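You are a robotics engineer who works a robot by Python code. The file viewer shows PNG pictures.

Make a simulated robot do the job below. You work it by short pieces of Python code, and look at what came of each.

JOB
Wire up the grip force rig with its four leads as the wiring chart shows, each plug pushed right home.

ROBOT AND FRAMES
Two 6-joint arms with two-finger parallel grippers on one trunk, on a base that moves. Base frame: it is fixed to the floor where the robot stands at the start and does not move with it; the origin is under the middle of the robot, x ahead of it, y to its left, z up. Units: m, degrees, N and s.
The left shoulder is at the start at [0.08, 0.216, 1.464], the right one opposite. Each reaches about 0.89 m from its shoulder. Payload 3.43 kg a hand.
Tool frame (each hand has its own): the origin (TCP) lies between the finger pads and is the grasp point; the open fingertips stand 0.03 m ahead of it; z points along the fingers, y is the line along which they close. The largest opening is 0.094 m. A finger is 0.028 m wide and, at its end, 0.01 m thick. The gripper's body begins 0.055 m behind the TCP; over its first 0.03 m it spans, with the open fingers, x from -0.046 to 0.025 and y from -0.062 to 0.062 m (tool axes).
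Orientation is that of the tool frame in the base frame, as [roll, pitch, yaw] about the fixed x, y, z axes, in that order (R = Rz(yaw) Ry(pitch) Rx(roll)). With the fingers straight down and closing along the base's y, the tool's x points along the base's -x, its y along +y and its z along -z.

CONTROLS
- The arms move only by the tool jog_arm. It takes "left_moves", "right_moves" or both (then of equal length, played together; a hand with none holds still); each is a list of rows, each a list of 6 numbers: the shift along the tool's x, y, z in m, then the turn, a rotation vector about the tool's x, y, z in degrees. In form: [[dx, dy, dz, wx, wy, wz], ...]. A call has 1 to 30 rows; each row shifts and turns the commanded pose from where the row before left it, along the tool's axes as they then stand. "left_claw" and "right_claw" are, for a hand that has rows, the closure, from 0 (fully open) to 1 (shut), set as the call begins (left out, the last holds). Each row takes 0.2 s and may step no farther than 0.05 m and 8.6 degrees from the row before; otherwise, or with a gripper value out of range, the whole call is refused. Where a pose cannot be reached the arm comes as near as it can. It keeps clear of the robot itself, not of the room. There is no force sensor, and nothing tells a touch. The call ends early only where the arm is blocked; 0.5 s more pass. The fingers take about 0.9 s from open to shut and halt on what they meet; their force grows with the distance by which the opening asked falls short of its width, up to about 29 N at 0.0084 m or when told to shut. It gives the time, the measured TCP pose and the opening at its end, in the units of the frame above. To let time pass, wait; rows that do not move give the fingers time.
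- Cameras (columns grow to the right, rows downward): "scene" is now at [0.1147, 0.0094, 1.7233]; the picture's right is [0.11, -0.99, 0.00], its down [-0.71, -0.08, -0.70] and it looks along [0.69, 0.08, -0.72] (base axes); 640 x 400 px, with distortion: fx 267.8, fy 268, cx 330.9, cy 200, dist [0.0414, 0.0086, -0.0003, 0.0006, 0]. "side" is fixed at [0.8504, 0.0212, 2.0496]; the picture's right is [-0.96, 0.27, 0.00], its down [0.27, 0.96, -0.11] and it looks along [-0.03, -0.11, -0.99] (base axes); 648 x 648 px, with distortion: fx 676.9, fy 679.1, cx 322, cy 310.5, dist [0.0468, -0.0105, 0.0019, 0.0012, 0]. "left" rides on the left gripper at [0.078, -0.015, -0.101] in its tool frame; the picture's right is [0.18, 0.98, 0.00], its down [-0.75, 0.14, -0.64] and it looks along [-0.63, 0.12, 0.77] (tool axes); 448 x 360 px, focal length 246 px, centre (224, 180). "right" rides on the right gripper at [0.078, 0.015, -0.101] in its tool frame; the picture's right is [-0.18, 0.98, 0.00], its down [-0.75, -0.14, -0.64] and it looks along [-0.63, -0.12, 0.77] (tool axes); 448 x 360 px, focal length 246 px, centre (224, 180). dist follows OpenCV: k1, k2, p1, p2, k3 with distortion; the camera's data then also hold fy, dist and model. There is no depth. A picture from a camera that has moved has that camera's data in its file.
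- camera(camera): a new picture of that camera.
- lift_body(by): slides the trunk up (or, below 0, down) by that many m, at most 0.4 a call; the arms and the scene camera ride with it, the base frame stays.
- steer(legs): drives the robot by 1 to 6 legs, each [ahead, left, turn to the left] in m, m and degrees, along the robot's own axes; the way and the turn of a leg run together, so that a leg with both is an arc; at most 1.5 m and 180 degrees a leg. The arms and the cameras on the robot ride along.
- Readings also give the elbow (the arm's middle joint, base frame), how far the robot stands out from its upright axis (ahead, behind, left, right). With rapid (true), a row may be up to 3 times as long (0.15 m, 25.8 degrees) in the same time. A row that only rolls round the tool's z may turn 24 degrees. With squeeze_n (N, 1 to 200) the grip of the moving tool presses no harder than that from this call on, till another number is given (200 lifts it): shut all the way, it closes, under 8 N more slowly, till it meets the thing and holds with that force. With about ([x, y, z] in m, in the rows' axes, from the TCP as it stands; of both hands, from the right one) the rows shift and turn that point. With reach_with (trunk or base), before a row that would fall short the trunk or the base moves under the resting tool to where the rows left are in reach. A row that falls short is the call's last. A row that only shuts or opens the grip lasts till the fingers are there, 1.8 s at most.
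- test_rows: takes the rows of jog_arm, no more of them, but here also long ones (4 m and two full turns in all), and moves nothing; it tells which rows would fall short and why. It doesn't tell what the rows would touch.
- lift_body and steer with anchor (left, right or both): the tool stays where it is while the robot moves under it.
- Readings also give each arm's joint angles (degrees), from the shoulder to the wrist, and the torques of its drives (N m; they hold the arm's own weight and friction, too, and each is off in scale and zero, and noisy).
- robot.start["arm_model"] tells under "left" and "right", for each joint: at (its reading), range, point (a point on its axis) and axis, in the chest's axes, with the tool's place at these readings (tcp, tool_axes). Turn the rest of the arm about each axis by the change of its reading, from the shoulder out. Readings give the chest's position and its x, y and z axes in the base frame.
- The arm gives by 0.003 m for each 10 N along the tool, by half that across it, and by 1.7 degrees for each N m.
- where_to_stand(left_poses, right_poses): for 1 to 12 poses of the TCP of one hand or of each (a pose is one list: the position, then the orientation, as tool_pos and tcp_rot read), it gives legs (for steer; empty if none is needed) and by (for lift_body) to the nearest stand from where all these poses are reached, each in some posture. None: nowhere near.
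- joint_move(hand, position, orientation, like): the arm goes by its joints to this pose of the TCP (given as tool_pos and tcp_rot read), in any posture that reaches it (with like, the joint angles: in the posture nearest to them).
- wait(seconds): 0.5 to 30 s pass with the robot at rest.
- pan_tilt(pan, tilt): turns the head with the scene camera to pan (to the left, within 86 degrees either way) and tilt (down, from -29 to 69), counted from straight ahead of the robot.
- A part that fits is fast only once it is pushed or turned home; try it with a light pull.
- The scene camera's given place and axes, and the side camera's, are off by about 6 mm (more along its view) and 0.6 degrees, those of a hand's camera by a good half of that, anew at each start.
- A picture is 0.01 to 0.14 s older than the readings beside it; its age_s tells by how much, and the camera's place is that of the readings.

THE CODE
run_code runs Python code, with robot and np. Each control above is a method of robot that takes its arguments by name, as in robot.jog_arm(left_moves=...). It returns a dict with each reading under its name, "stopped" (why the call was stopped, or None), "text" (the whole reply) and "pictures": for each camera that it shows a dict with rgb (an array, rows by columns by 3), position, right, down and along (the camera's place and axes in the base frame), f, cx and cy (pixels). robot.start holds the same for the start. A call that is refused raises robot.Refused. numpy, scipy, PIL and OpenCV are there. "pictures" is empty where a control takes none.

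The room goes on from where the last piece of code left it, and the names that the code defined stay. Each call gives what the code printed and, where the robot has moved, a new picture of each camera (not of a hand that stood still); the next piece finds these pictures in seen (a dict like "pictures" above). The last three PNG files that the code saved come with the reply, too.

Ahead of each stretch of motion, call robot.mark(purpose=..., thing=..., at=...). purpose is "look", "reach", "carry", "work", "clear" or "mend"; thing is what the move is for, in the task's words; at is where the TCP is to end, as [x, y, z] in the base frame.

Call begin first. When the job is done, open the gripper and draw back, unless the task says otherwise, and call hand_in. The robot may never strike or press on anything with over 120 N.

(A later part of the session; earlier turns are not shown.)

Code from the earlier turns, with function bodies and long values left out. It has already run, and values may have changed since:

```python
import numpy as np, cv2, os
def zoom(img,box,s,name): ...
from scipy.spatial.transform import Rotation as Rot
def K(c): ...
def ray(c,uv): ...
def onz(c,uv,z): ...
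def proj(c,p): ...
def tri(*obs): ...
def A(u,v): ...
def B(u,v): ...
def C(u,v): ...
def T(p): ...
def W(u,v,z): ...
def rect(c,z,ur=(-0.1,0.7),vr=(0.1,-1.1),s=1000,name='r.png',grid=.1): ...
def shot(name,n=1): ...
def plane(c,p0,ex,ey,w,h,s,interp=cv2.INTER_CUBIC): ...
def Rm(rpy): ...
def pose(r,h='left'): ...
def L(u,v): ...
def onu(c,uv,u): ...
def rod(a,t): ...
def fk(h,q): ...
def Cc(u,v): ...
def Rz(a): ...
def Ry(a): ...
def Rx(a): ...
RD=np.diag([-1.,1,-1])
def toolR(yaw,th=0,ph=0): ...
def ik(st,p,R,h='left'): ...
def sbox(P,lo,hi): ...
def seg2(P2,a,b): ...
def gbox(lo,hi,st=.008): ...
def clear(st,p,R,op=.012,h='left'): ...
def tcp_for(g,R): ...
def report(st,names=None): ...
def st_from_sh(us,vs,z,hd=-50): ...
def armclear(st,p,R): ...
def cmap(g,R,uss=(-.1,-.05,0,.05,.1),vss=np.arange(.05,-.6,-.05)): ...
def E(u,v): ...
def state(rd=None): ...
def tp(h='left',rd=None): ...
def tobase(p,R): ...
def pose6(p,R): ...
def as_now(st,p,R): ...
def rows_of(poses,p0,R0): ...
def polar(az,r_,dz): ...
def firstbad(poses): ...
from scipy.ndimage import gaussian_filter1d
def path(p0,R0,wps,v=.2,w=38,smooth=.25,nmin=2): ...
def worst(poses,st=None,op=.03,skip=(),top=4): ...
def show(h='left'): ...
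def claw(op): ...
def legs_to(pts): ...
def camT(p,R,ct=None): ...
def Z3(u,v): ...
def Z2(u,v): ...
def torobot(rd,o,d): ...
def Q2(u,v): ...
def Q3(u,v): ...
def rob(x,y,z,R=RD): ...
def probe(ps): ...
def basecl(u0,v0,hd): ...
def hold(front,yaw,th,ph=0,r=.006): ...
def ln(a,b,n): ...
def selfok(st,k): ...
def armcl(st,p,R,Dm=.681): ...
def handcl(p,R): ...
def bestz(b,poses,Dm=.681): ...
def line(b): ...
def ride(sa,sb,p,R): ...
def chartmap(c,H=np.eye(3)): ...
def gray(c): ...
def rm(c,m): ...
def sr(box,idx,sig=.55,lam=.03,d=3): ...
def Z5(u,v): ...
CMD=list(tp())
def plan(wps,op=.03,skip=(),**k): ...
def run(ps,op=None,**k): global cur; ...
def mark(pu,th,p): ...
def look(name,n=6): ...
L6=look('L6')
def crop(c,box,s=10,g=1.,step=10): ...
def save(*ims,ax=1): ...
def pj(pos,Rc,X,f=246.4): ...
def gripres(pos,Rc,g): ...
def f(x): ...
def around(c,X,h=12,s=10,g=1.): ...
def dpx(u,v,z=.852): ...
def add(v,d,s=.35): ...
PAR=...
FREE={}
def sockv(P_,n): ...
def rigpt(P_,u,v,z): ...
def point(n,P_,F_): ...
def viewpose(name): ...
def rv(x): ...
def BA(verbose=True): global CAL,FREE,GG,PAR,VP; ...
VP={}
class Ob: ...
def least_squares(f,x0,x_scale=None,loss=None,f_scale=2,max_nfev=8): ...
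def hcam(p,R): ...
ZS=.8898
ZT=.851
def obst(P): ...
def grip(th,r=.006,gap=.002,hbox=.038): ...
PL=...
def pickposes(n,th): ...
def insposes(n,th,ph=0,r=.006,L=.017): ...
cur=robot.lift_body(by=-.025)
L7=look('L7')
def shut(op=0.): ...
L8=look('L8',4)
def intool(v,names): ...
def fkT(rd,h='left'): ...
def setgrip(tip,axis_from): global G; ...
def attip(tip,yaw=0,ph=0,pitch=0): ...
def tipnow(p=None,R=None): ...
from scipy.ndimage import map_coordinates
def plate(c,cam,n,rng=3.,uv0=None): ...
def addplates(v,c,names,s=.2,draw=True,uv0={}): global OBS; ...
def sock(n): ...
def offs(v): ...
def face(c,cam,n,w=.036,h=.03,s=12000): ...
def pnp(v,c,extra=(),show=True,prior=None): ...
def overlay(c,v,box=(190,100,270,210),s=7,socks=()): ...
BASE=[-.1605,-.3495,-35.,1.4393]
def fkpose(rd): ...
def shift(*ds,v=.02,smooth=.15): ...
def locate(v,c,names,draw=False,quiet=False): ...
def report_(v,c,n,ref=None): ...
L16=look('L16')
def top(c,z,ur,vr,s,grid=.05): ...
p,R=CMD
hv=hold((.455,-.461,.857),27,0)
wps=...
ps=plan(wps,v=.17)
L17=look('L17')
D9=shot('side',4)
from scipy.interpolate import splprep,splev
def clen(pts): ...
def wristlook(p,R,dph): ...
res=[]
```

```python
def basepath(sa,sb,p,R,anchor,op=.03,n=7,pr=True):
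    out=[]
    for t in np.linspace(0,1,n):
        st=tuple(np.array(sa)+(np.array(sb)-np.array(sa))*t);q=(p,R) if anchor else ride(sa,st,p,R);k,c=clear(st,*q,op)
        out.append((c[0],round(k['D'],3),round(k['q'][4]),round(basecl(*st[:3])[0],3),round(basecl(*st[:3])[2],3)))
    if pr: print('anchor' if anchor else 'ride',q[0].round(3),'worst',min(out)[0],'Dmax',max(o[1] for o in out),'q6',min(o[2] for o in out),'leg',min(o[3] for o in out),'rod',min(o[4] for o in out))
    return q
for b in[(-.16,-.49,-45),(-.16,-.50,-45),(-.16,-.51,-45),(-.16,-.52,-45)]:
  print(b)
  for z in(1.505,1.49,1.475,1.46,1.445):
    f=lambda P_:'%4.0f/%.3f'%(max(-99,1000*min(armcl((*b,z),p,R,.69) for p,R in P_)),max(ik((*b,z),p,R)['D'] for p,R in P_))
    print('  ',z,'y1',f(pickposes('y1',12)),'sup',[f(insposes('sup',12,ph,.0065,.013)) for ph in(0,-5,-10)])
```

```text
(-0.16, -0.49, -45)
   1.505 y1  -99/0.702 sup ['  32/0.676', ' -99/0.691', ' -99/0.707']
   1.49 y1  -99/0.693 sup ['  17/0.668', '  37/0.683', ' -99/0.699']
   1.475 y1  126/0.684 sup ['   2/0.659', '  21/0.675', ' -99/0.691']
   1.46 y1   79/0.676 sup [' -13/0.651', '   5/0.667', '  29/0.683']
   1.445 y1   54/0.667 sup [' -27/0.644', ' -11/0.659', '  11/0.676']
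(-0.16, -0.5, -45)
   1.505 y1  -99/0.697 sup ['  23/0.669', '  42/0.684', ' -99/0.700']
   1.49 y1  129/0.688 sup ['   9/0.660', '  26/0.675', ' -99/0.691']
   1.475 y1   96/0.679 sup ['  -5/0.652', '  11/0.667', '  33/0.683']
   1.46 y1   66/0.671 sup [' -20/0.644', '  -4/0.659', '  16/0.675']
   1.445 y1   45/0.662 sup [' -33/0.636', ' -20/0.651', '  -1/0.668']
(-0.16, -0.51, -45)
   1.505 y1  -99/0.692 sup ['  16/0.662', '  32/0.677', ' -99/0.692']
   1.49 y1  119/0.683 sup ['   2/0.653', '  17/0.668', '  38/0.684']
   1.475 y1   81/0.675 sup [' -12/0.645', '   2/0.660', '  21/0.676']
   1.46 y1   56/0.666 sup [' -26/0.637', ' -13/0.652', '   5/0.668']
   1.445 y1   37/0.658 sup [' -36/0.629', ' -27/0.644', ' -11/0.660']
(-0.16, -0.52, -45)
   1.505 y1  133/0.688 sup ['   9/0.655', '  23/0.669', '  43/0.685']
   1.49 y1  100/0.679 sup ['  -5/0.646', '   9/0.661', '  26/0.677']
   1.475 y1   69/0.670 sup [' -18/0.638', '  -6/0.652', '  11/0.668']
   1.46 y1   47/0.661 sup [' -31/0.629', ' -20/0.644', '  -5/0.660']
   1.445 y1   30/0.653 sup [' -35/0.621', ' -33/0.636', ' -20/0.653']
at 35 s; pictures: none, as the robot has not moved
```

```python
CMD[0]=CMD[0]+[0,-.003,0]
Ss=(-.16,-.505,-45,1.47);sa=(*BASE[:3],1.47)
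pg,Rg=pickposes('y1',12)[0];hv=pg+[0,0,.075]
pre=ride(Ss,sa,hv,Rg);print(pre[0]);basepath(sa,Ss,*pre,False)
p1=CMD[0]+[0,0,.03]
worst(path(p1,CMD[1],[pre]),st=sa)
for tgt in[(.47,-.58,.985),(.47,-.6,1.)]:
    basepath(sa,Ss,np.array(tgt),toolR(-40,5),True)
```

```text
[ 0.5041 -0.4175  0.9593]
ride [ 0.483 -0.687  0.959] worst (0.0194, 'body', 'wall') Dmax 0.634 q6 -102 leg 0.058 rod 0.004
n 13 Dmax 0.634 qmin [   4.   22.   57.   -6. -107.  -28.] qmax [  10.   34.   85.    0. -102.   57.]
   [('body', 'wall', 0.0194, 12), ('wrist', 'wall', 0.0217, 12), ('fore', 'wall', 0.0267, 12), ('fore', 'chart', 0.0313, 0)]
anchor [ 0.47  -0.58   0.985] worst (-0.0256, 'upper', 'chart') Dmax 0.652 q6 -110 leg 0.058 rod 0.004
anchor [ 0.47 -0.6   1.  ] worst (-0.0182, 'upper', 'chart') Dmax 0.657 q6 -112 leg 0.058 rod 0.004
at 35 s; pictures: none, as the robot has not moved
```

```python
def lift(by,anchor=False):
    global cur
    cur=robot.lift_body(by=float(by),anchor='left') if anchor else robot.lift_body(by=float(by))
    BASE[3]+=by
    if not anchor: CMD[0]=CMD[0]+[0,0,by]
    print('lift',cur['stopped'],cur['trunk travel left (down, up)'],np.array(state()),'meas-cmd',((tp()[0]-CMD[0])*1000).round(1))
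def drive(pts,anchor=False):
    global cur
    old=tuple(BASE);legs=legs_to(pts)
    cur=robot.steer(legs=legs,anchor='left') if anchor else robot.steer(legs=legs)
    s=state();BASE[:3]=s[:3]
    if not anchor: CMD[:]=ride(old,tuple(BASE),*CMD)
    p,R=tp();print('drive t',cur['t'],cur['stopped'],np.array(s),cur['trunk travel left (down, up)'],'meas-cmd',((p-CMD[0])*1000).round(1),Rot.from_matrix(R@CMD[1].T).as_rotvec(degrees=True).round(2))
mark('reach','yellow lead, first plug',pg)
lift(.03)
run(path(CMD[0],CMD[1],[pre]))
drive([Ss[:3]])
L18=look('L18');D10=shot('side',4)
save(crop(L18,(40,0,400,240),4,1.2,20))
```

```text
lift None [-0.8, 0.04] [ -0.1591  -0.351  -34.9693   1.4669] meas-cmd [-0.5  1.2 -0.2]
t 39.1 cmd [ 0.5041 -0.4175  0.9593] meas-cmd mm [-1.   0.3 -0.6] rot [-0.04  0.22  0.04] open 0.0295 
 q [10.1, 33.9, 0.0, 58.0, -5.5, -102.7, -27.8] tq [-0.75, 14.91, -2.65, 10.0, 0.14, -0.2, 0.16] st [ -0.1592  -0.3505 -34.9693   1.4669]
drive t 40.8 None [ -0.1589  -0.5008 -44.8096   1.465 ] [-0.798, 0.042] meas-cmd [-2.1  1.5 -0.2] [-0.18  0.13  0.05]
at 41 s; pictures: scene, right, left, side, p029.png
```

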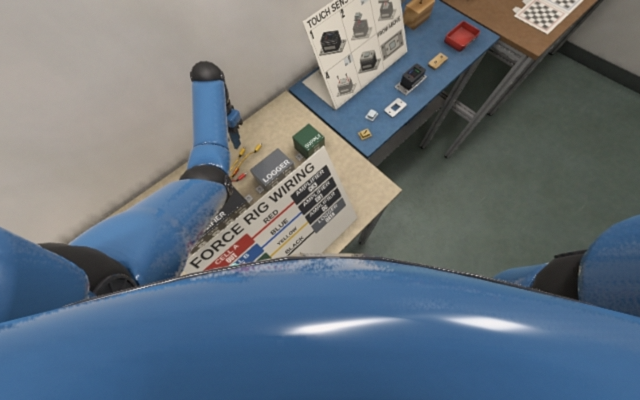

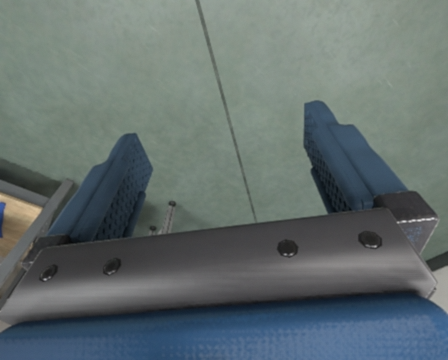

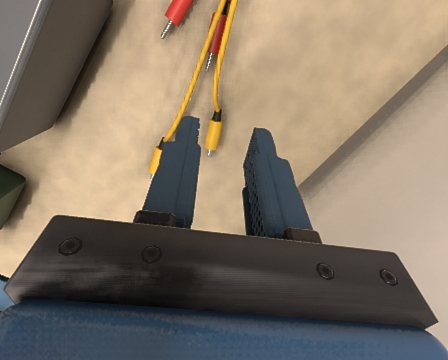

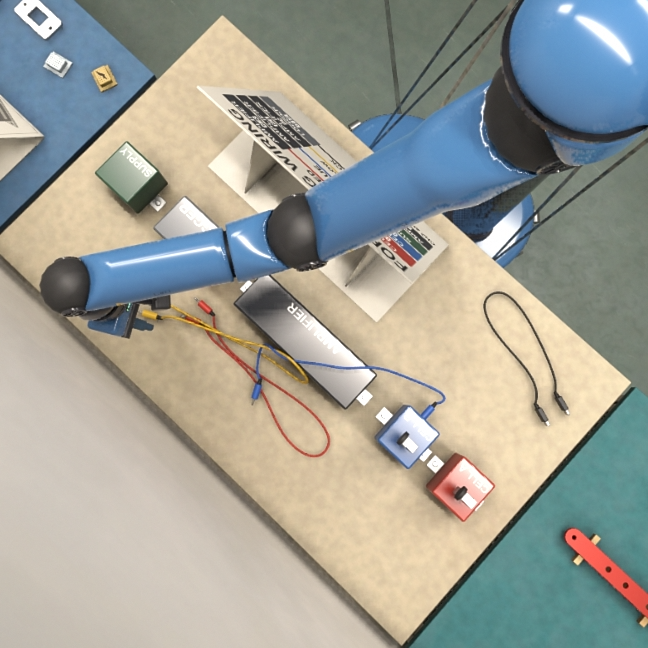

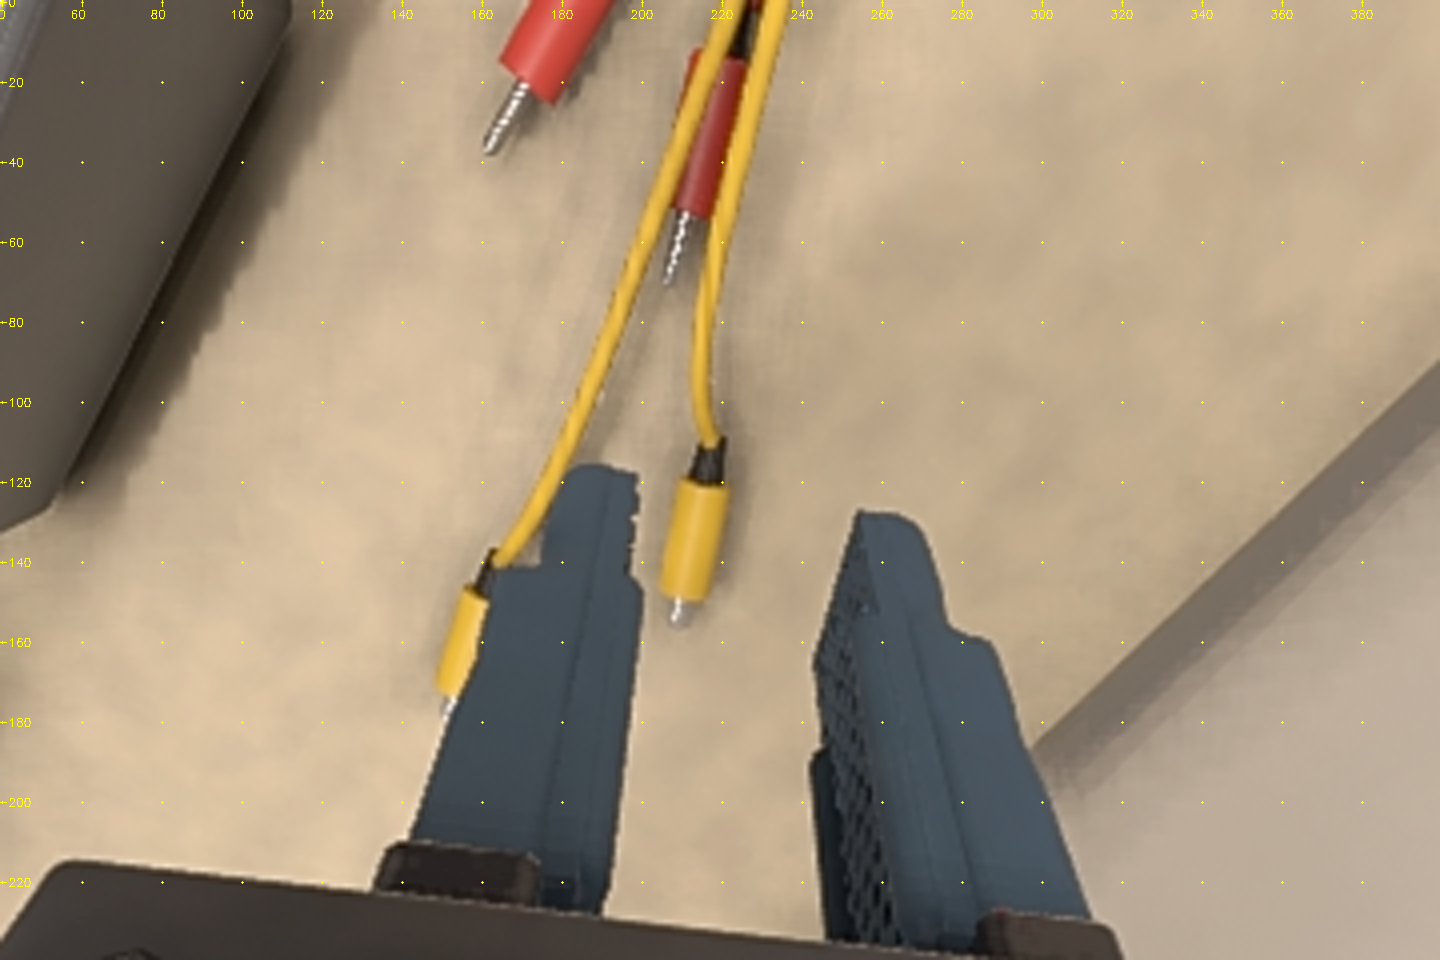

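```python
DIM=dict(jack=dict(pin=.014,rp=.00175,L=.026,r=.006,rel=.010),dc=dict(pin=.0095,rp=.00275,L=.026,r=.0065,rel=.010))
def axisv(yaw,pit): return Rz(yaw)@Ry(pit)@[1.,0,0]
def plugpts(front,ax,dm): return np.array([front+ax*dm['pin'],front,front-ax*dm['L'],front-ax*(dm['L']+dm['rel'])])
def circle(c,ax,r,n=48):
    a=np.cross(ax,[0.3,0.1,1.]);a/=np.linalg.norm(a);b=np.cross(ax,a);t=np.linspace(0,2*np.pi,n,endpoint=False)[:,None];return c+r*(np.cos(t)*a+np.sin(t)*b)
def drawplug(c,cam,front,ax,dm,s=10,h=(35,50),g=1.3):
    m=np.round(proj(cam,front-ax*.011)).astype(int);x0,y0=np.clip(m[0]-h[0],0,448-2*h[0]),np.clip(m[1]-h[1],0,360-2*h[1]);box=(x0,y0,x0+2*h[0],y0+2*h[1]);im=crop(c,box,s,g)
    P_=lambda X:np.round((np.atleast_2d(proj(cam,X))-box[:2]+.5)*s).astype(np.int32)
    q=plugpts(front,ax,dm)
    for X in(circle(q[1],ax,dm['r']),circle(q[2],ax,dm['r']),circle(q[3],ax,.0028),circle(q[0],ax,dm['rp'])):
        for p in P_(X): cv2.circle(im,tuple(map(int,p)),1,(255,0,255),-1)
    cv2.polylines(im,[cv2.convexHull(P_(np.vstack([circle(q[1],ax,dm['r']),circle(q[2],ax,dm['r'])])))],True,(255,0,255),1)
    return im
def edgepts(c,cam,front,ax,dm,ch,rng=2.5):
    "observed outline points of the plug's body; ch: colour weights that are high on the table and low on the plug"
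    g=c['rgb'].astype(float)@np.array(ch,float);q=plugpts(front,ax,dm)
    H=cv2.convexHull(proj(cam,np.vstack([circle(q[1],ax,dm['r'],96),circle(q[2],ax,dm['r'],96)])).astype(np.float32)).reshape(-1,2).astype(float)
    seg=np.roll(H,-1,0)-H;Ls=np.linalg.norm(seg,axis=1);cs=np.r_[0,np.cumsum(Ls)];out=[];uv=proj(cam,q);d=(uv[0]-uv[3])/np.linalg.norm(uv[0]-uv[3]);w=np.array([-d[1],d[0]]);px=dm['r']*246/np.linalg.norm(front-cam['position'])
    for t in np.arange(0,cs[-1],.8):
        i=np.searchsorted(cs,t,'right')-1;p=H[i]+seg[i]*(t-cs[i])/Ls[i];n=np.array([seg[i][1],-seg[i][0]])/Ls[i];n*=np.sign(n@(p-H.mean(0)))
        lat=abs((p-uv[2])@w)/px
        if n@d<-.3 and lat<.85: continue
        if n@d>.3 and abs((p-uv[1])@w)/px<dm['rp']/dm['r']+.15: continue
        s_=np.arange(-rng,rng+.01,.1);xy=p+s_[:,None]*n;pr=map_coordinates(g,[xy[:,1],xy[:,0]],order=1)
        gr=np.clip(np.gradient(pr),0,None);k=gaussian_filter1d(gr,5).argmax();wt=gr*(np.abs(s_-s_[k])<1.2)
        if wt.sum()>15: out.append(p+n*(wt@s_/wt.sum()))
    return np.array(out)
def hulldist(cam,front,ax,dm,pts):
    Q=proj(cam,np.vstack([circle(front,ax,dm['r'],64),circle(front-ax*dm['L'],ax,dm['r'],64)]))
    from scipy.spatial import ConvexHull
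    E=ConvexHull(Q).equations;return (pts@E[:,:2].T+E[:,2]).max(1)
VP['L18']=tp();cam=hcam(*VP['L18'])
a=[onz(cam,uv,ZT+.0065) for uv in[(209,155.5),(210.3,147.5),(215.3,121),(217.3,110.5)]];print(a,np.linalg.norm(np.diff(a,axis=0),axis=1))
yaw=np.degrees(np.arctan2(*(a[0]-a[3])[[1,0]]));print(yaw)
save(drawplug(L18,cam,a[1],axisv(yaw,0),DIM['dc'],12,(30,35)),crop(L18,(185,100,245,170),12,1.3))
```

```text
[array([ 0.4949, -0.71  ,  0.8575]), array([ 0.4912, -0.703 ,  0.8575]), array([ 0.4799, -0.6809,  0.8575]), array([ 0.4758, -0.6727,  0.8575])] [0.008  0.0248 0.0092]
-62.83936582352819
at 41 s; pictures: p030.png
```

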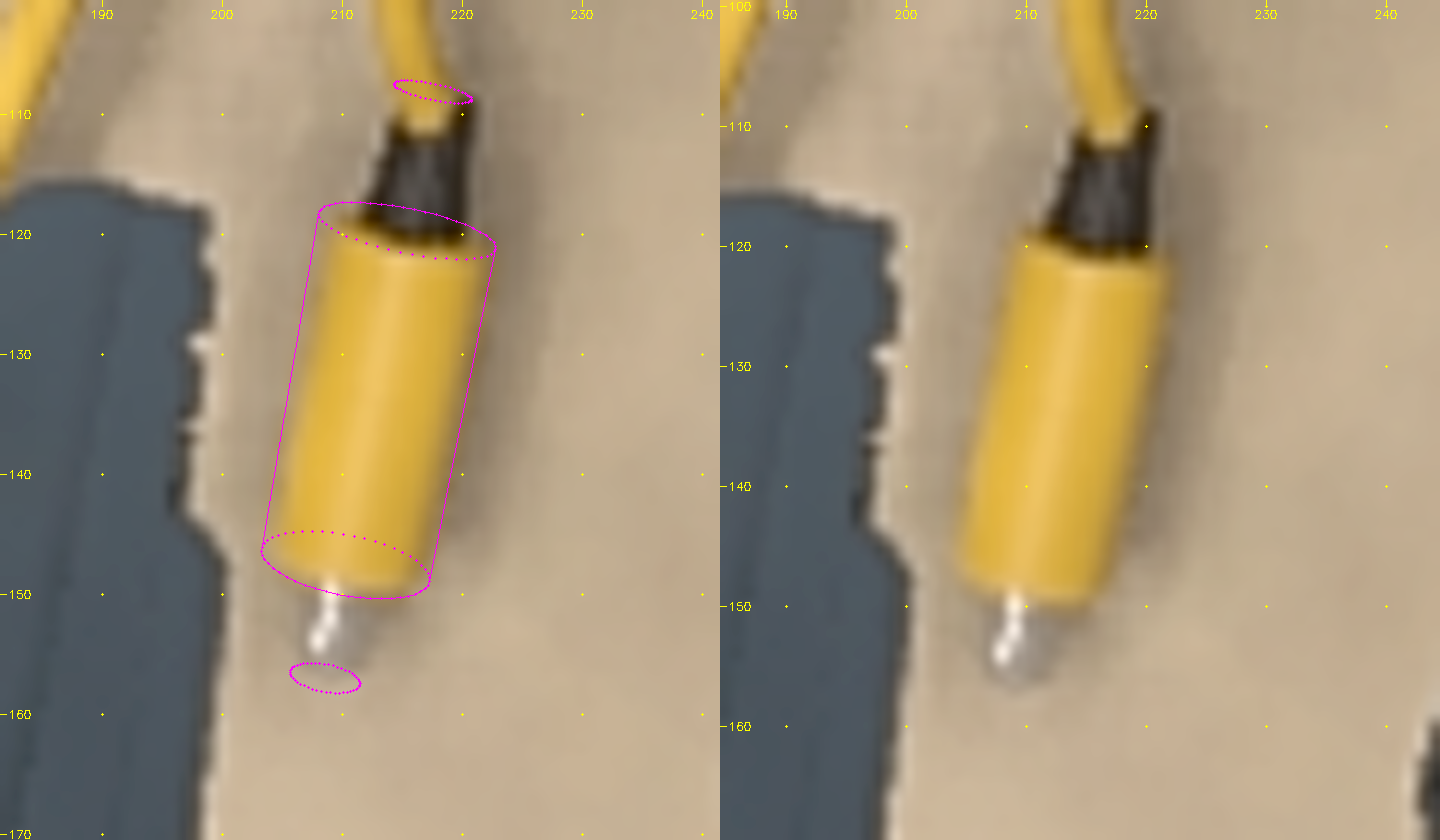

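```python
DIM['dc']['r']=.006
def resync():
    "take the joint readings and the tool reading together as the commanded pose"
    pf,Rf=fkpose(cur);pm,Rm_=tp();print('fk-cmd',((pf-CMD[0])*1000).round(1),'meas-cmd',((pm-CMD[0])*1000).round(1))
resync()
off=CMD[0]-VP['L18'][0]
pg,Rg=hold(onz(cam,(210.3,147.5),ZT+.006),-62.8,12);pg=pg+off;print(pg,ik(state(),pg,Rg)['D'])
ps=path(CMD[0],CMD[1],[(pg+[0,0,.016],Rg)],v=.08);worst(ps);run(ps);resync()
L19=look('L19');VP['L19']=(CMD[0]-off,CMD[1])
save(drawplug(L19,hcam(*VP['L19']),onz(cam,(210.3,147.5),ZT+.006),axisv(-62.8,0),DIM['dc'],10,(35,45)),crop(L19,(185,110,255,200),10,1.3))
```

```text
fk-cmd [-1.9  1.6  3.4] meas-cmd [-2.1  1.5 -0.2]
[ 0.4853 -0.689   0.8844] 0.6752400103730799
n 6 Dmax 0.666 qmin [   9.   34.   39.   -6. -102.  -28.] qmax [ 10.  39.  57.  -5. -88. -27.]
   [('finger', 'table', 0.0172, 5), ('body', 'wall', 0.0406, 4), ('upper', 'chart', 0.0414, 0), ('wrist', 'wall', 0.0472, 3)]
t 43.0 cmd [ 0.4853 -0.689   0.9004] meas-cmd mm [-4.  -3.2 -1.4] rot [0.27 0.14 0.1 ] open 0.0295 
 q [9.4, 38.7, 0.0, 38.6, -5.5, -88.4, -26.6] tq [-0.39, 16.04, -2.75, 8.83, 0.07, -0.24, 0.07] st [ -0.1601  -0.5049 -44.8096   1.4653]
fk-cmd [-2.1  0.9  3.3] meas-cmd [-4.  -3.2 -1.4]
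at 43 s; pictures: scene, right, left, side, p031.png
```

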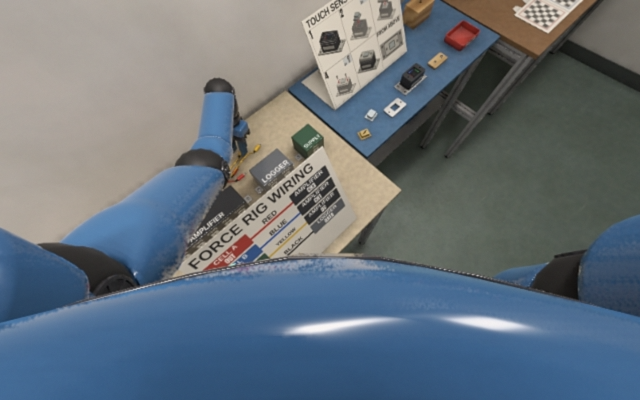

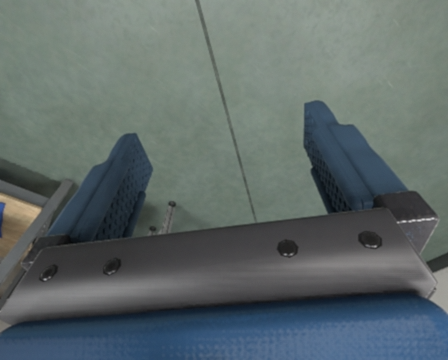

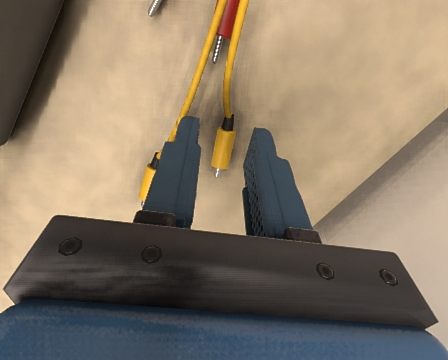

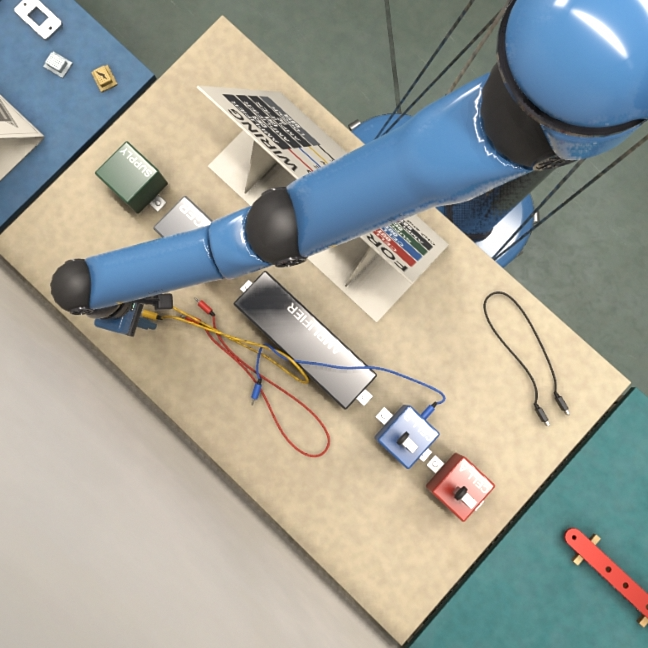

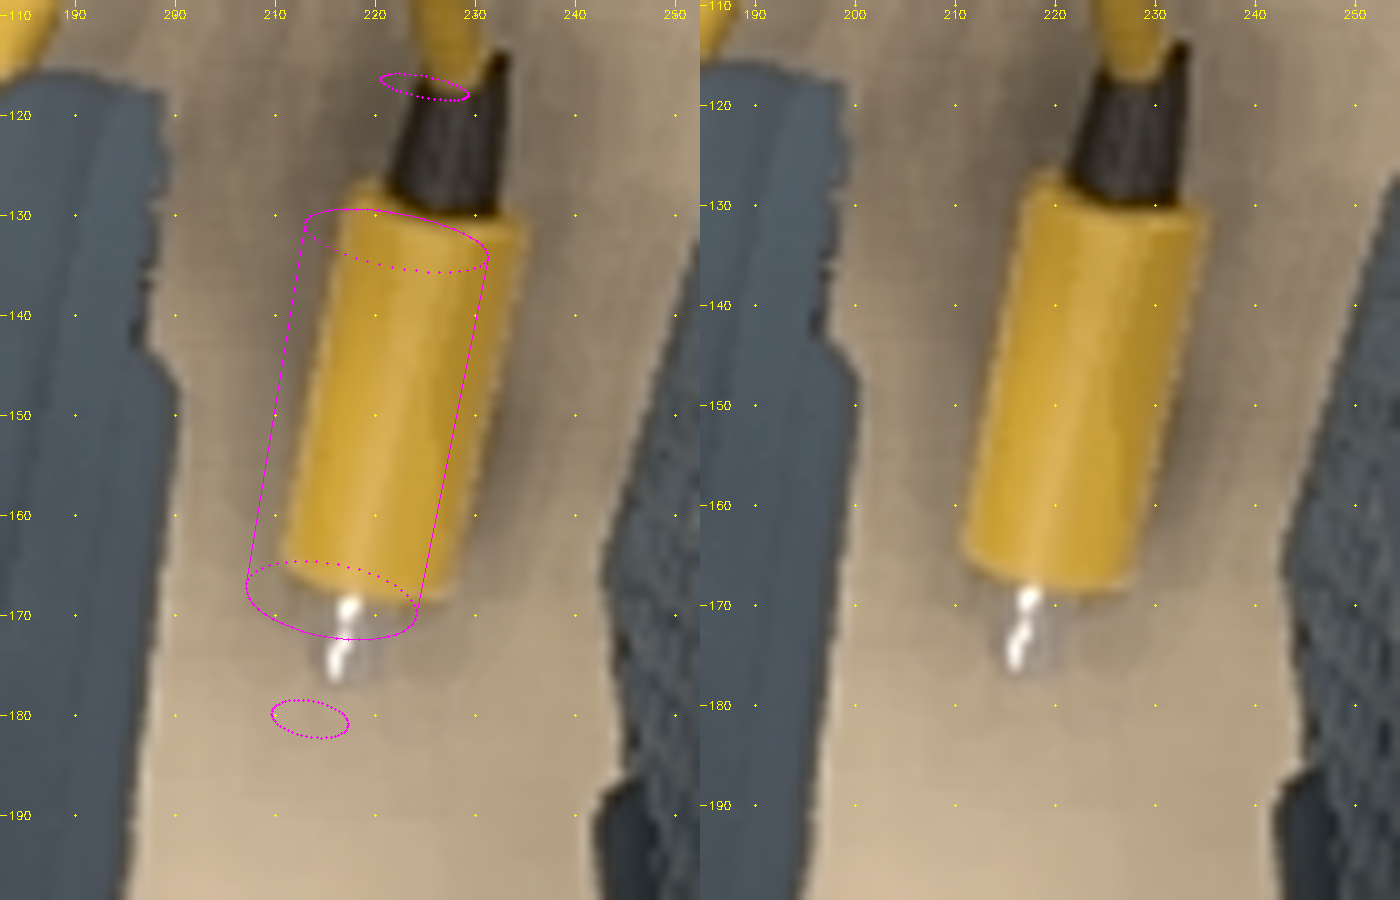

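```python
CHW=dict(blue=(1,0,-.6),yellow=(-.6,0,1.3),red=(-.5,1.2,0))
def fitplug(c,pose_,front,yaw,dm,col,pit=0.,sz=.0012,spit=3.,dims=False,quiet=False):
    "pose of a plug lying on the table, from one picture; heights are held near the table"
    cam=hcam(*pose_);x=np.r_[front,np.radians(yaw),np.radians(pit),dm['L'],dm['r']]
    for rng in(5,3,2.2,2.2):
        d_=dict(dm,L=x[5],r=x[6]);pts=edgepts(c,cam,x[:3],axisv(*np.degrees(x[3:5])),d_,CHW[col],rng)
        def f(x):
            d_=dict(dm,L=x[5],r=x[6]);low=x[2]+min(0,np.sin(x[4])*dm['L'])-.006
            return np.r_[hulldist(cam,x[:3],axisv(*np.degrees(x[3:5])),d_,pts)/.45,(low-ZT)/sz,(x[4]-np.radians(pit))/np.radians(spit),(x[5]-dm['L'])/(.01 if dims else 1e-4),(x[6]-dm['r'])/(.01 if dims else 1e-4)]
        o=least_squares(f,x,loss='r',f_scale=1.);x=o.x
    sd=np.sqrt(np.diag(np.linalg.inv(o.jac.T@o.jac)));r_=f(x)[:-4]*.45
    if not quiet: print('front',x[:3],'yaw,pitch',np.degrees(x[3:5]).round(2),'L,r',(x[5:]*1000).round(2),'sd z %.2f pitch %.2f'%(sd[2]*1000,np.degrees(sd[4])),'n',len(pts),'rms %.2f'%r_.std())
    return x[:3],*np.degrees(x[3:5])
for v,c in(('L6',L6),('L7',L7),('L8',L8)):
    fitplug(c,VP[v],point('b1fr',PAR,FREE),102,DIM['jack'],'blue',sz=.0001,spit=.05,dims=True)
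BASE[:]=[-.160,-.505,-44.9,1.466]
VP['L19']=tp();VP['L19']=(VP['L19'][0],CMD[1]);cam=hcam(*VP['L19'])
f0=onz(cam,(219.4,165),ZT+.006)
for v,c,f_ in(('L18',L18,np.array([.4912,-.703,.857])),('L19',L19,f0)):
    fitplug(c,VP[v],f_,-62.8,DIM['dc'],'yellow',sz=.0001,spit=.05,dims=True)
    o=fitplug(c,VP[v],f_,-62.8,DIM['dc'],'yellow')
save(drawplug(L19,cam,o[0],axisv(*o[1:]),DIM['dc'],10,(35,45)))
```

```text
front [ 0.5225 -0.4519  0.857 ] yaw,pitch [101.77   0.  ] L,r [25.05  5.77] sd z 0.10 pitch 0.05 n 97 rms 0.10
front [ 0.5227 -0.4524  0.857 ] yaw,pitch [101.89   0.  ] L,r [25.01  5.7 ] sd z 0.10 pitch 0.05 n 108 rms 0.12
front [ 0.5226 -0.4524  0.857 ] yaw,pitch [101.91   0.  ] L,r [25.33  5.58] sd z 0.10 pitch 0.05 n 116 rms 0.15
front [ 0.491  -0.7023  0.857 ] yaw,pitch [-63.56   0.  ] L,r [24.36  5.81] sd z 0.10 pitch 0.05 n 79 rms 0.21
front [ 0.4918 -0.7034  0.8533] yaw,pitch [-63.28   5.26] L,r [25.94  5.88] sd z 1.72 pitch 3.32 n 82 rms 0.25
front [ 0.4894 -0.7036  0.857 ] yaw,pitch [-63.46   0.  ] L,r [24.72  5.31] sd z 0.10 pitch 0.05 n 104 rms 0.23
front [ 0.4913 -0.7059  0.8507] yaw,pitch [-63.37   0.91] L,r [25.97  5.53] sd z 1.50 pitch 2.59 n 105 rms 0.23
at 43 s; pictures: p032.png
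```

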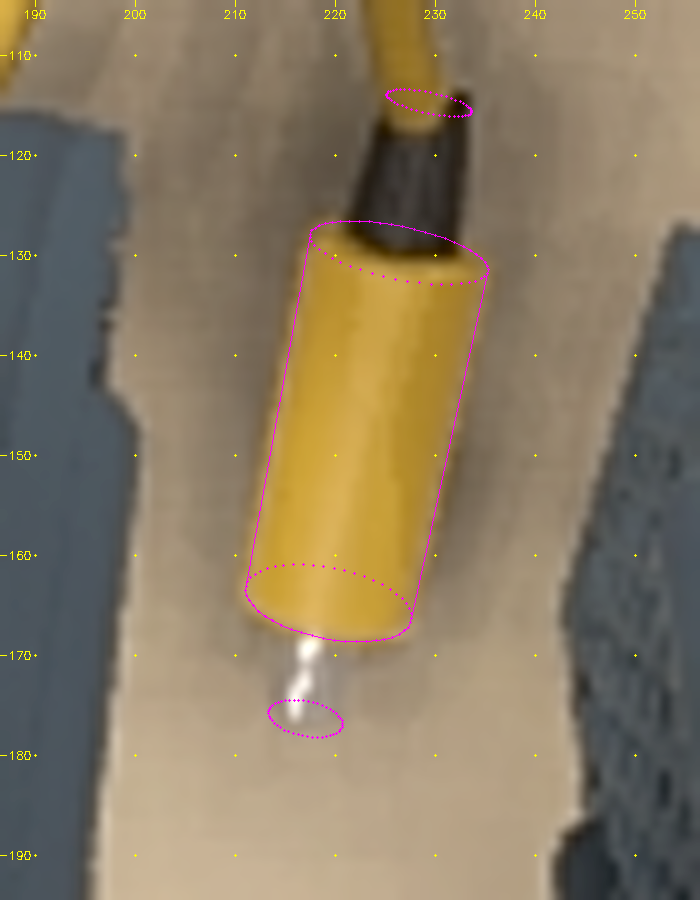

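```python
for k in('jack','dc'): DIM[k].update(L=.0251,r=.0057)
DIM['dc'].update(L=.0248,r=.0055)
VP['L19']=(CMD[0]+[0,0,-.0003],CMD[1])
fr_,yaw,_=fitplug(L19,VP['L19'],onz(hcam(*VP['L19']),(219.4,165),ZT+.006),-62.8,DIM['dc'],'yellow',sz=.0001,spit=.05)
fr_=fr_+axisv(yaw,0)*.0004
pg,Rg=hold(fr_,yaw,12);pg=pg+[0,0,-.0012];print(pg-CMD[0])
run(path(CMD[0],CMD[1],[(pg+[0,0,.008],Rg),(pg,Rg)],v=.04));resync()
L20=look('L20',4)
shut();L21=look('L21',4)
o=fitplug(L20,(CMD[0]+[0,0,.0002],CMD[1]),fr_,yaw,DIM['dc'],'yellow',sz=.0001,spit=.05);print(CMD[1].T@(o[0]-CMD[0]),CMD[1].T@(fr_-CMD[0]))
save(crop(L20,(190,105,270,205),7,1.3),crop(L21,(190,105,270,205),7,1.3))
```

```text
front [ 0.4937 -0.7008  0.857 ] yaw,pitch [-63.48   0.  ] L,r [24.81  5.36] sd z 0.10 pitch 0.05 n 105 rms 0.25
[ 0.0007  0.0037 -0.0174]
t 44.6 cmd [ 0.486  -0.6854  0.8831] meas-cmd mm [-2.1 -3.4 -1.1] rot [0.27 0.13 0.28] open 0.0295 
 q [9.8, 40.8, 0.0, 31.4, -5.7, -83.1, -26.9] tq [-0.3, 15.55, -2.75, 8.79, 0.05, -0.17, 0.13] st [ -0.16    -0.505  -44.8096   1.4653]
fk-cmd [-2.2 -4.2  0.4] meas-cmd [-2.1 -3.4 -1.1]
t 45.5 cmd [ 0.486  -0.6854  0.8831] meas-cmd mm [-1.8 -3.6 -1.1] rot [0.27 0.13 0.28] open 0.0108 
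 q [9.8, 40.9, 0.0, 31.2, -5.7, -83.0, -26.9] tq [-0.73, 15.97, -2.39, 8.84, 0.14, -0.27, 0.04] st [ -0.1601  -0.5049 -44.8096   1.4653]
front [ 0.4943 -0.7009  0.857 ] yaw,pitch [-63.89  -0.  ] L,r [24.81  5.34] sd z 0.10 pitch 0.05 n 113 rms 0.28
[-0.0226  0.0005  0.0218] [-0.0226  0.      0.0218]
at 46 s; pictures: scene, left, side, p033.png
```

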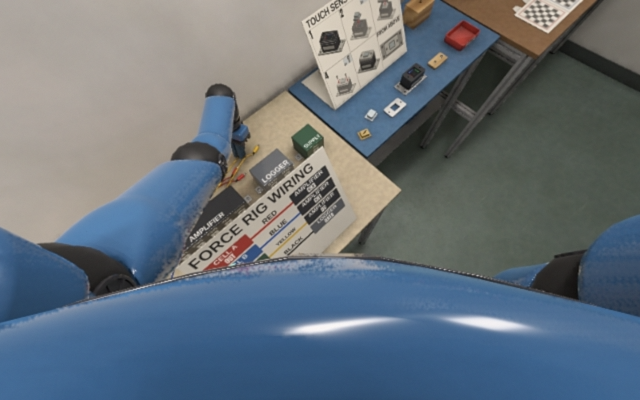

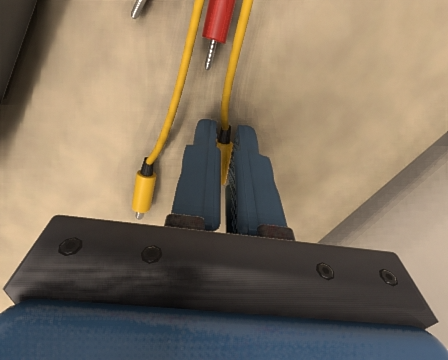

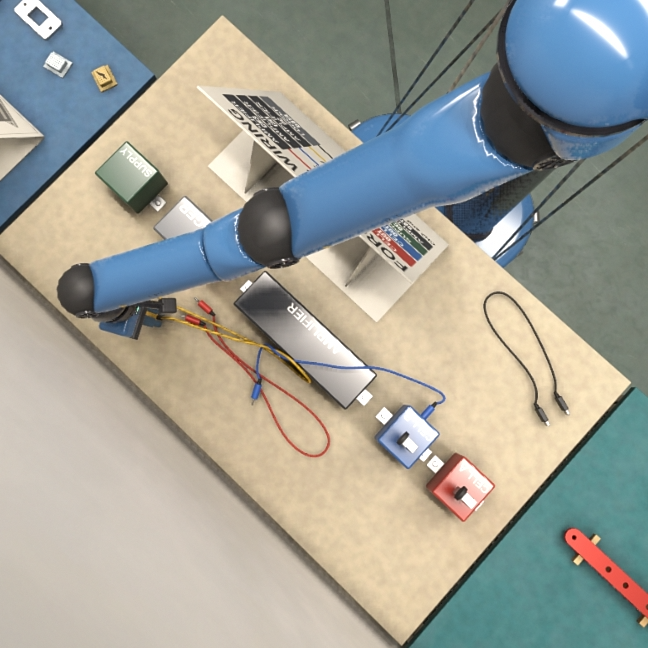

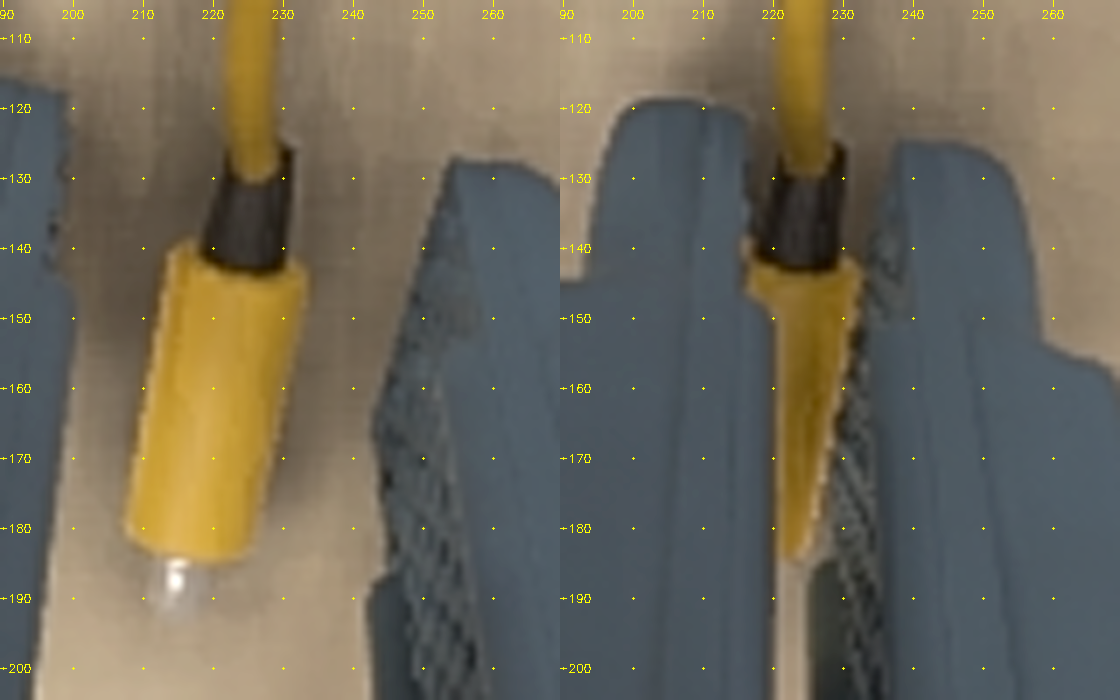

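```python
ax=np.array([-np.cos(np.radians(12)),0,-np.sin(np.radians(12))]);frT=np.array([-.0226,0,.0219])
setgrip(frT+ax*.0095,frT)
CMD[0]=CMD[0]+[-.0021,-.0038,-.0002]
t0_=tipnow();print(t0_)
for tip,yw,pt in[((.495,-.76,.885),-70,-8),((.495,-.83,.895),-75,-25),((.49,-.89,.90),-72,-40),((.49,-.95,.91),-66,-55),((.48,-1.0,.93),-62,-66),((.48,-1.03,.96),-60,-72)]:
    p,R=attip(tip,yw,0,pt);k,c=clear(state(),p,R,.011);print(tip,round(k['D'],3),k['q'].round(0),k['w'].round(3),c[:3])
```

```text
[ 0.496  -0.7134  0.8567]
(0.495, -0.76, 0.885) 0.658 [  7.  37.  44.  -2. -84. -32.] [ 0.489 -0.745  1.112] [(0.0252, 'finger', 'table'), (0.0493, 'body', 'wall'), (0.0508, 'upper', 'chart')]
(0.495, -0.83, 0.895) 0.653 [  6.  35.  47.   8. -71. -38.] [ 0.474 -0.751  1.107] [(0.0239, 'finger', 'table'), (0.0372, 'upper', 'chart'), (0.0548, 'body', 'wall')]
(0.49, -0.89, 0.9) 0.657 [  3.  34.  45.  17. -55. -37.] [ 0.449 -0.763  1.084] [(0.0186, 'finger', 'table'), (0.0262, 'upper', 'chart'), (0.0337, 'cam', 'box')]
(0.49, -0.95, 0.91) 0.672 [ -1.  36.  34.  26. -32. -38.] [ 0.418 -0.789  1.053] [(0.0057, 'cam', 'box'), (0.0203, 'finger', 'table'), (0.0316, 'fore', 'chart')]
(0.48, -1.0, 0.93) 0.685 [ -6.  45.  12.  64. -10. -70.] [ 0.386 -0.823  1.036] [(-0.0097, 'cam', 'box'), (0.0185, 'body', 'box'), (0.0339, 'wrist', 'box')]
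(0.48, -1.03, 0.96) 0.69 [  -9.   47.   12.   97.   -6. -101.] [ 0.375 -0.847  1.045] [(-0.0143, 'cam', 'box'), (0.0435, 'wrist', 'box'), (0.0458, 'body', 'box')]
at 46 s; pictures: none, as the robot has not moved
```

```python
wps=[attip((.497,-.725,.875),-65,0,-2),attip((.497,-.77,.888),-70,0,-11),attip((.497,-.835,.897),-76,0,-27),attip((.497,-.905,.908),-76,0,-43)]
ps=path(CMD[0],CMD[1],wps,v=.1,w=25);worst(ps,op=.011)
t=robot.test_rows(left_moves=rows_of(ps,*CMD))['text'];print(t)
if t.startswith('every'):
    mark('carry','yellow lead, drawn free of the blue lead on the way to SUPPLY DC',wps[-1][0])
    run(ps);L22=look('L22',3);D11=shot('side',4)
    top(D11,ZT+.01,(0.24,0.6),(-0.3,-0.95),2200)
```

```text
n 12 Dmax 0.672 qmin [  4.  35.  34.  -5. -86. -45.] qmax [ 10.  40.  47.  22. -52. -28.]
   [('finger', 'table', 0.0037, 0), ('upper', 'chart', 0.0377, 7), ('body', 'wall', 0.0425, 0), ('wrist', 'wall', 0.0498, 0)]
every row is in reach
t 48.3 cmd [ 0.4879 -0.8685  0.9087] meas-cmd mm [-0.1  0.9  1. ] rot [0.27 0.16 0.15] open 0.0108 
 q [4.0, 37.2, 0.0, 38.6, 21.9, -51.9, -44.9] tq [-0.99, 16.42, -2.32, 11.04, 0.76, 0.51, 0.12] st [ -0.1601  -0.5047 -44.8096   1.4653]
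at 48 s; pictures: scene, left, side, p034.png
```

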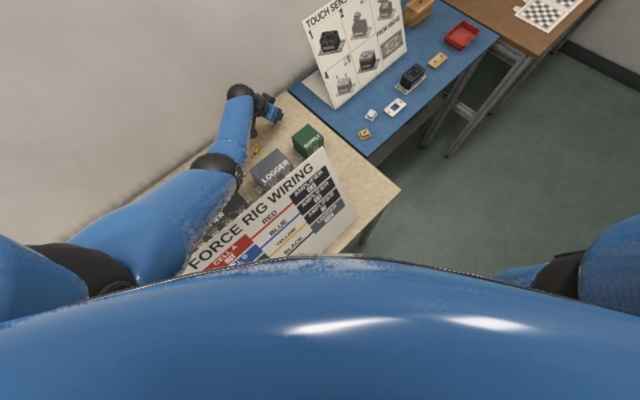

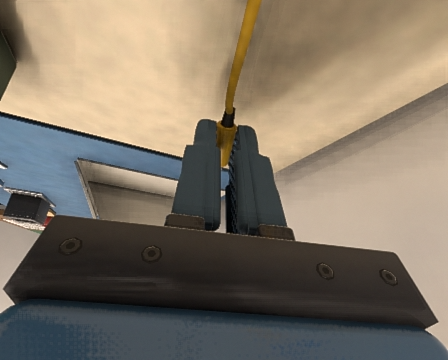

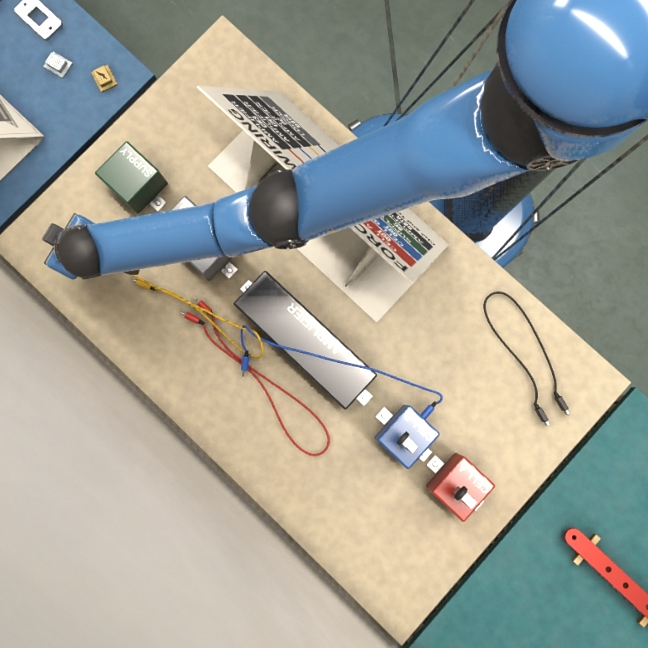

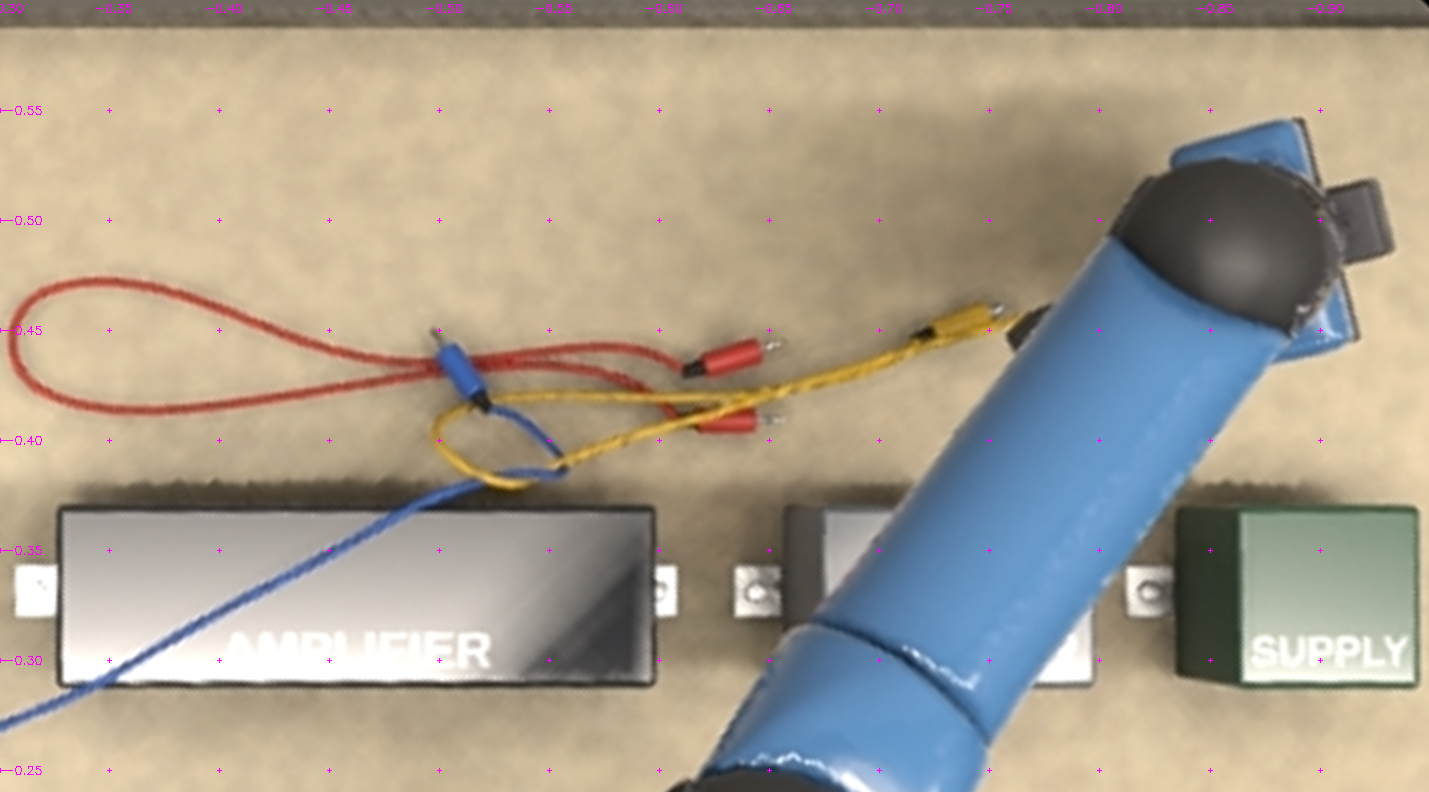

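```python
print(basecl(-.16,-.63,-45))
cam=hcam(*CMD)
for uv in[(77,158),(95,218),(200,181),(0,113),(185,150),(5,215),(45,225)]: print(uv,onz(cam,uv,.851).round(3))
top(D11,ZT,(0.1,0.62),(-0.85,-1.25),1800)
save(crop(L22,(0,90,300,260),4,1.2,20))
```

```text
(np.float64(0.09568032208640652), np.float64(0.032720779386421456), np.float64(0.004436508138959544))
(77, 158) [ 0.384 -1.065  0.851]
(95, 218) [ 0.371 -1.573  0.851]
(200, 181) [ 0.528 -1.051  0.851]
(0, 113) [ 0.336 -0.993  0.851]
(185, 150) [ 0.487 -0.973  0.851]
(5, 215) [ 0.07  -1.839  0.851]
(45, 225) [ 0.145 -2.047  0.851]
at 48 s; pictures: p035.png, p036.png
```

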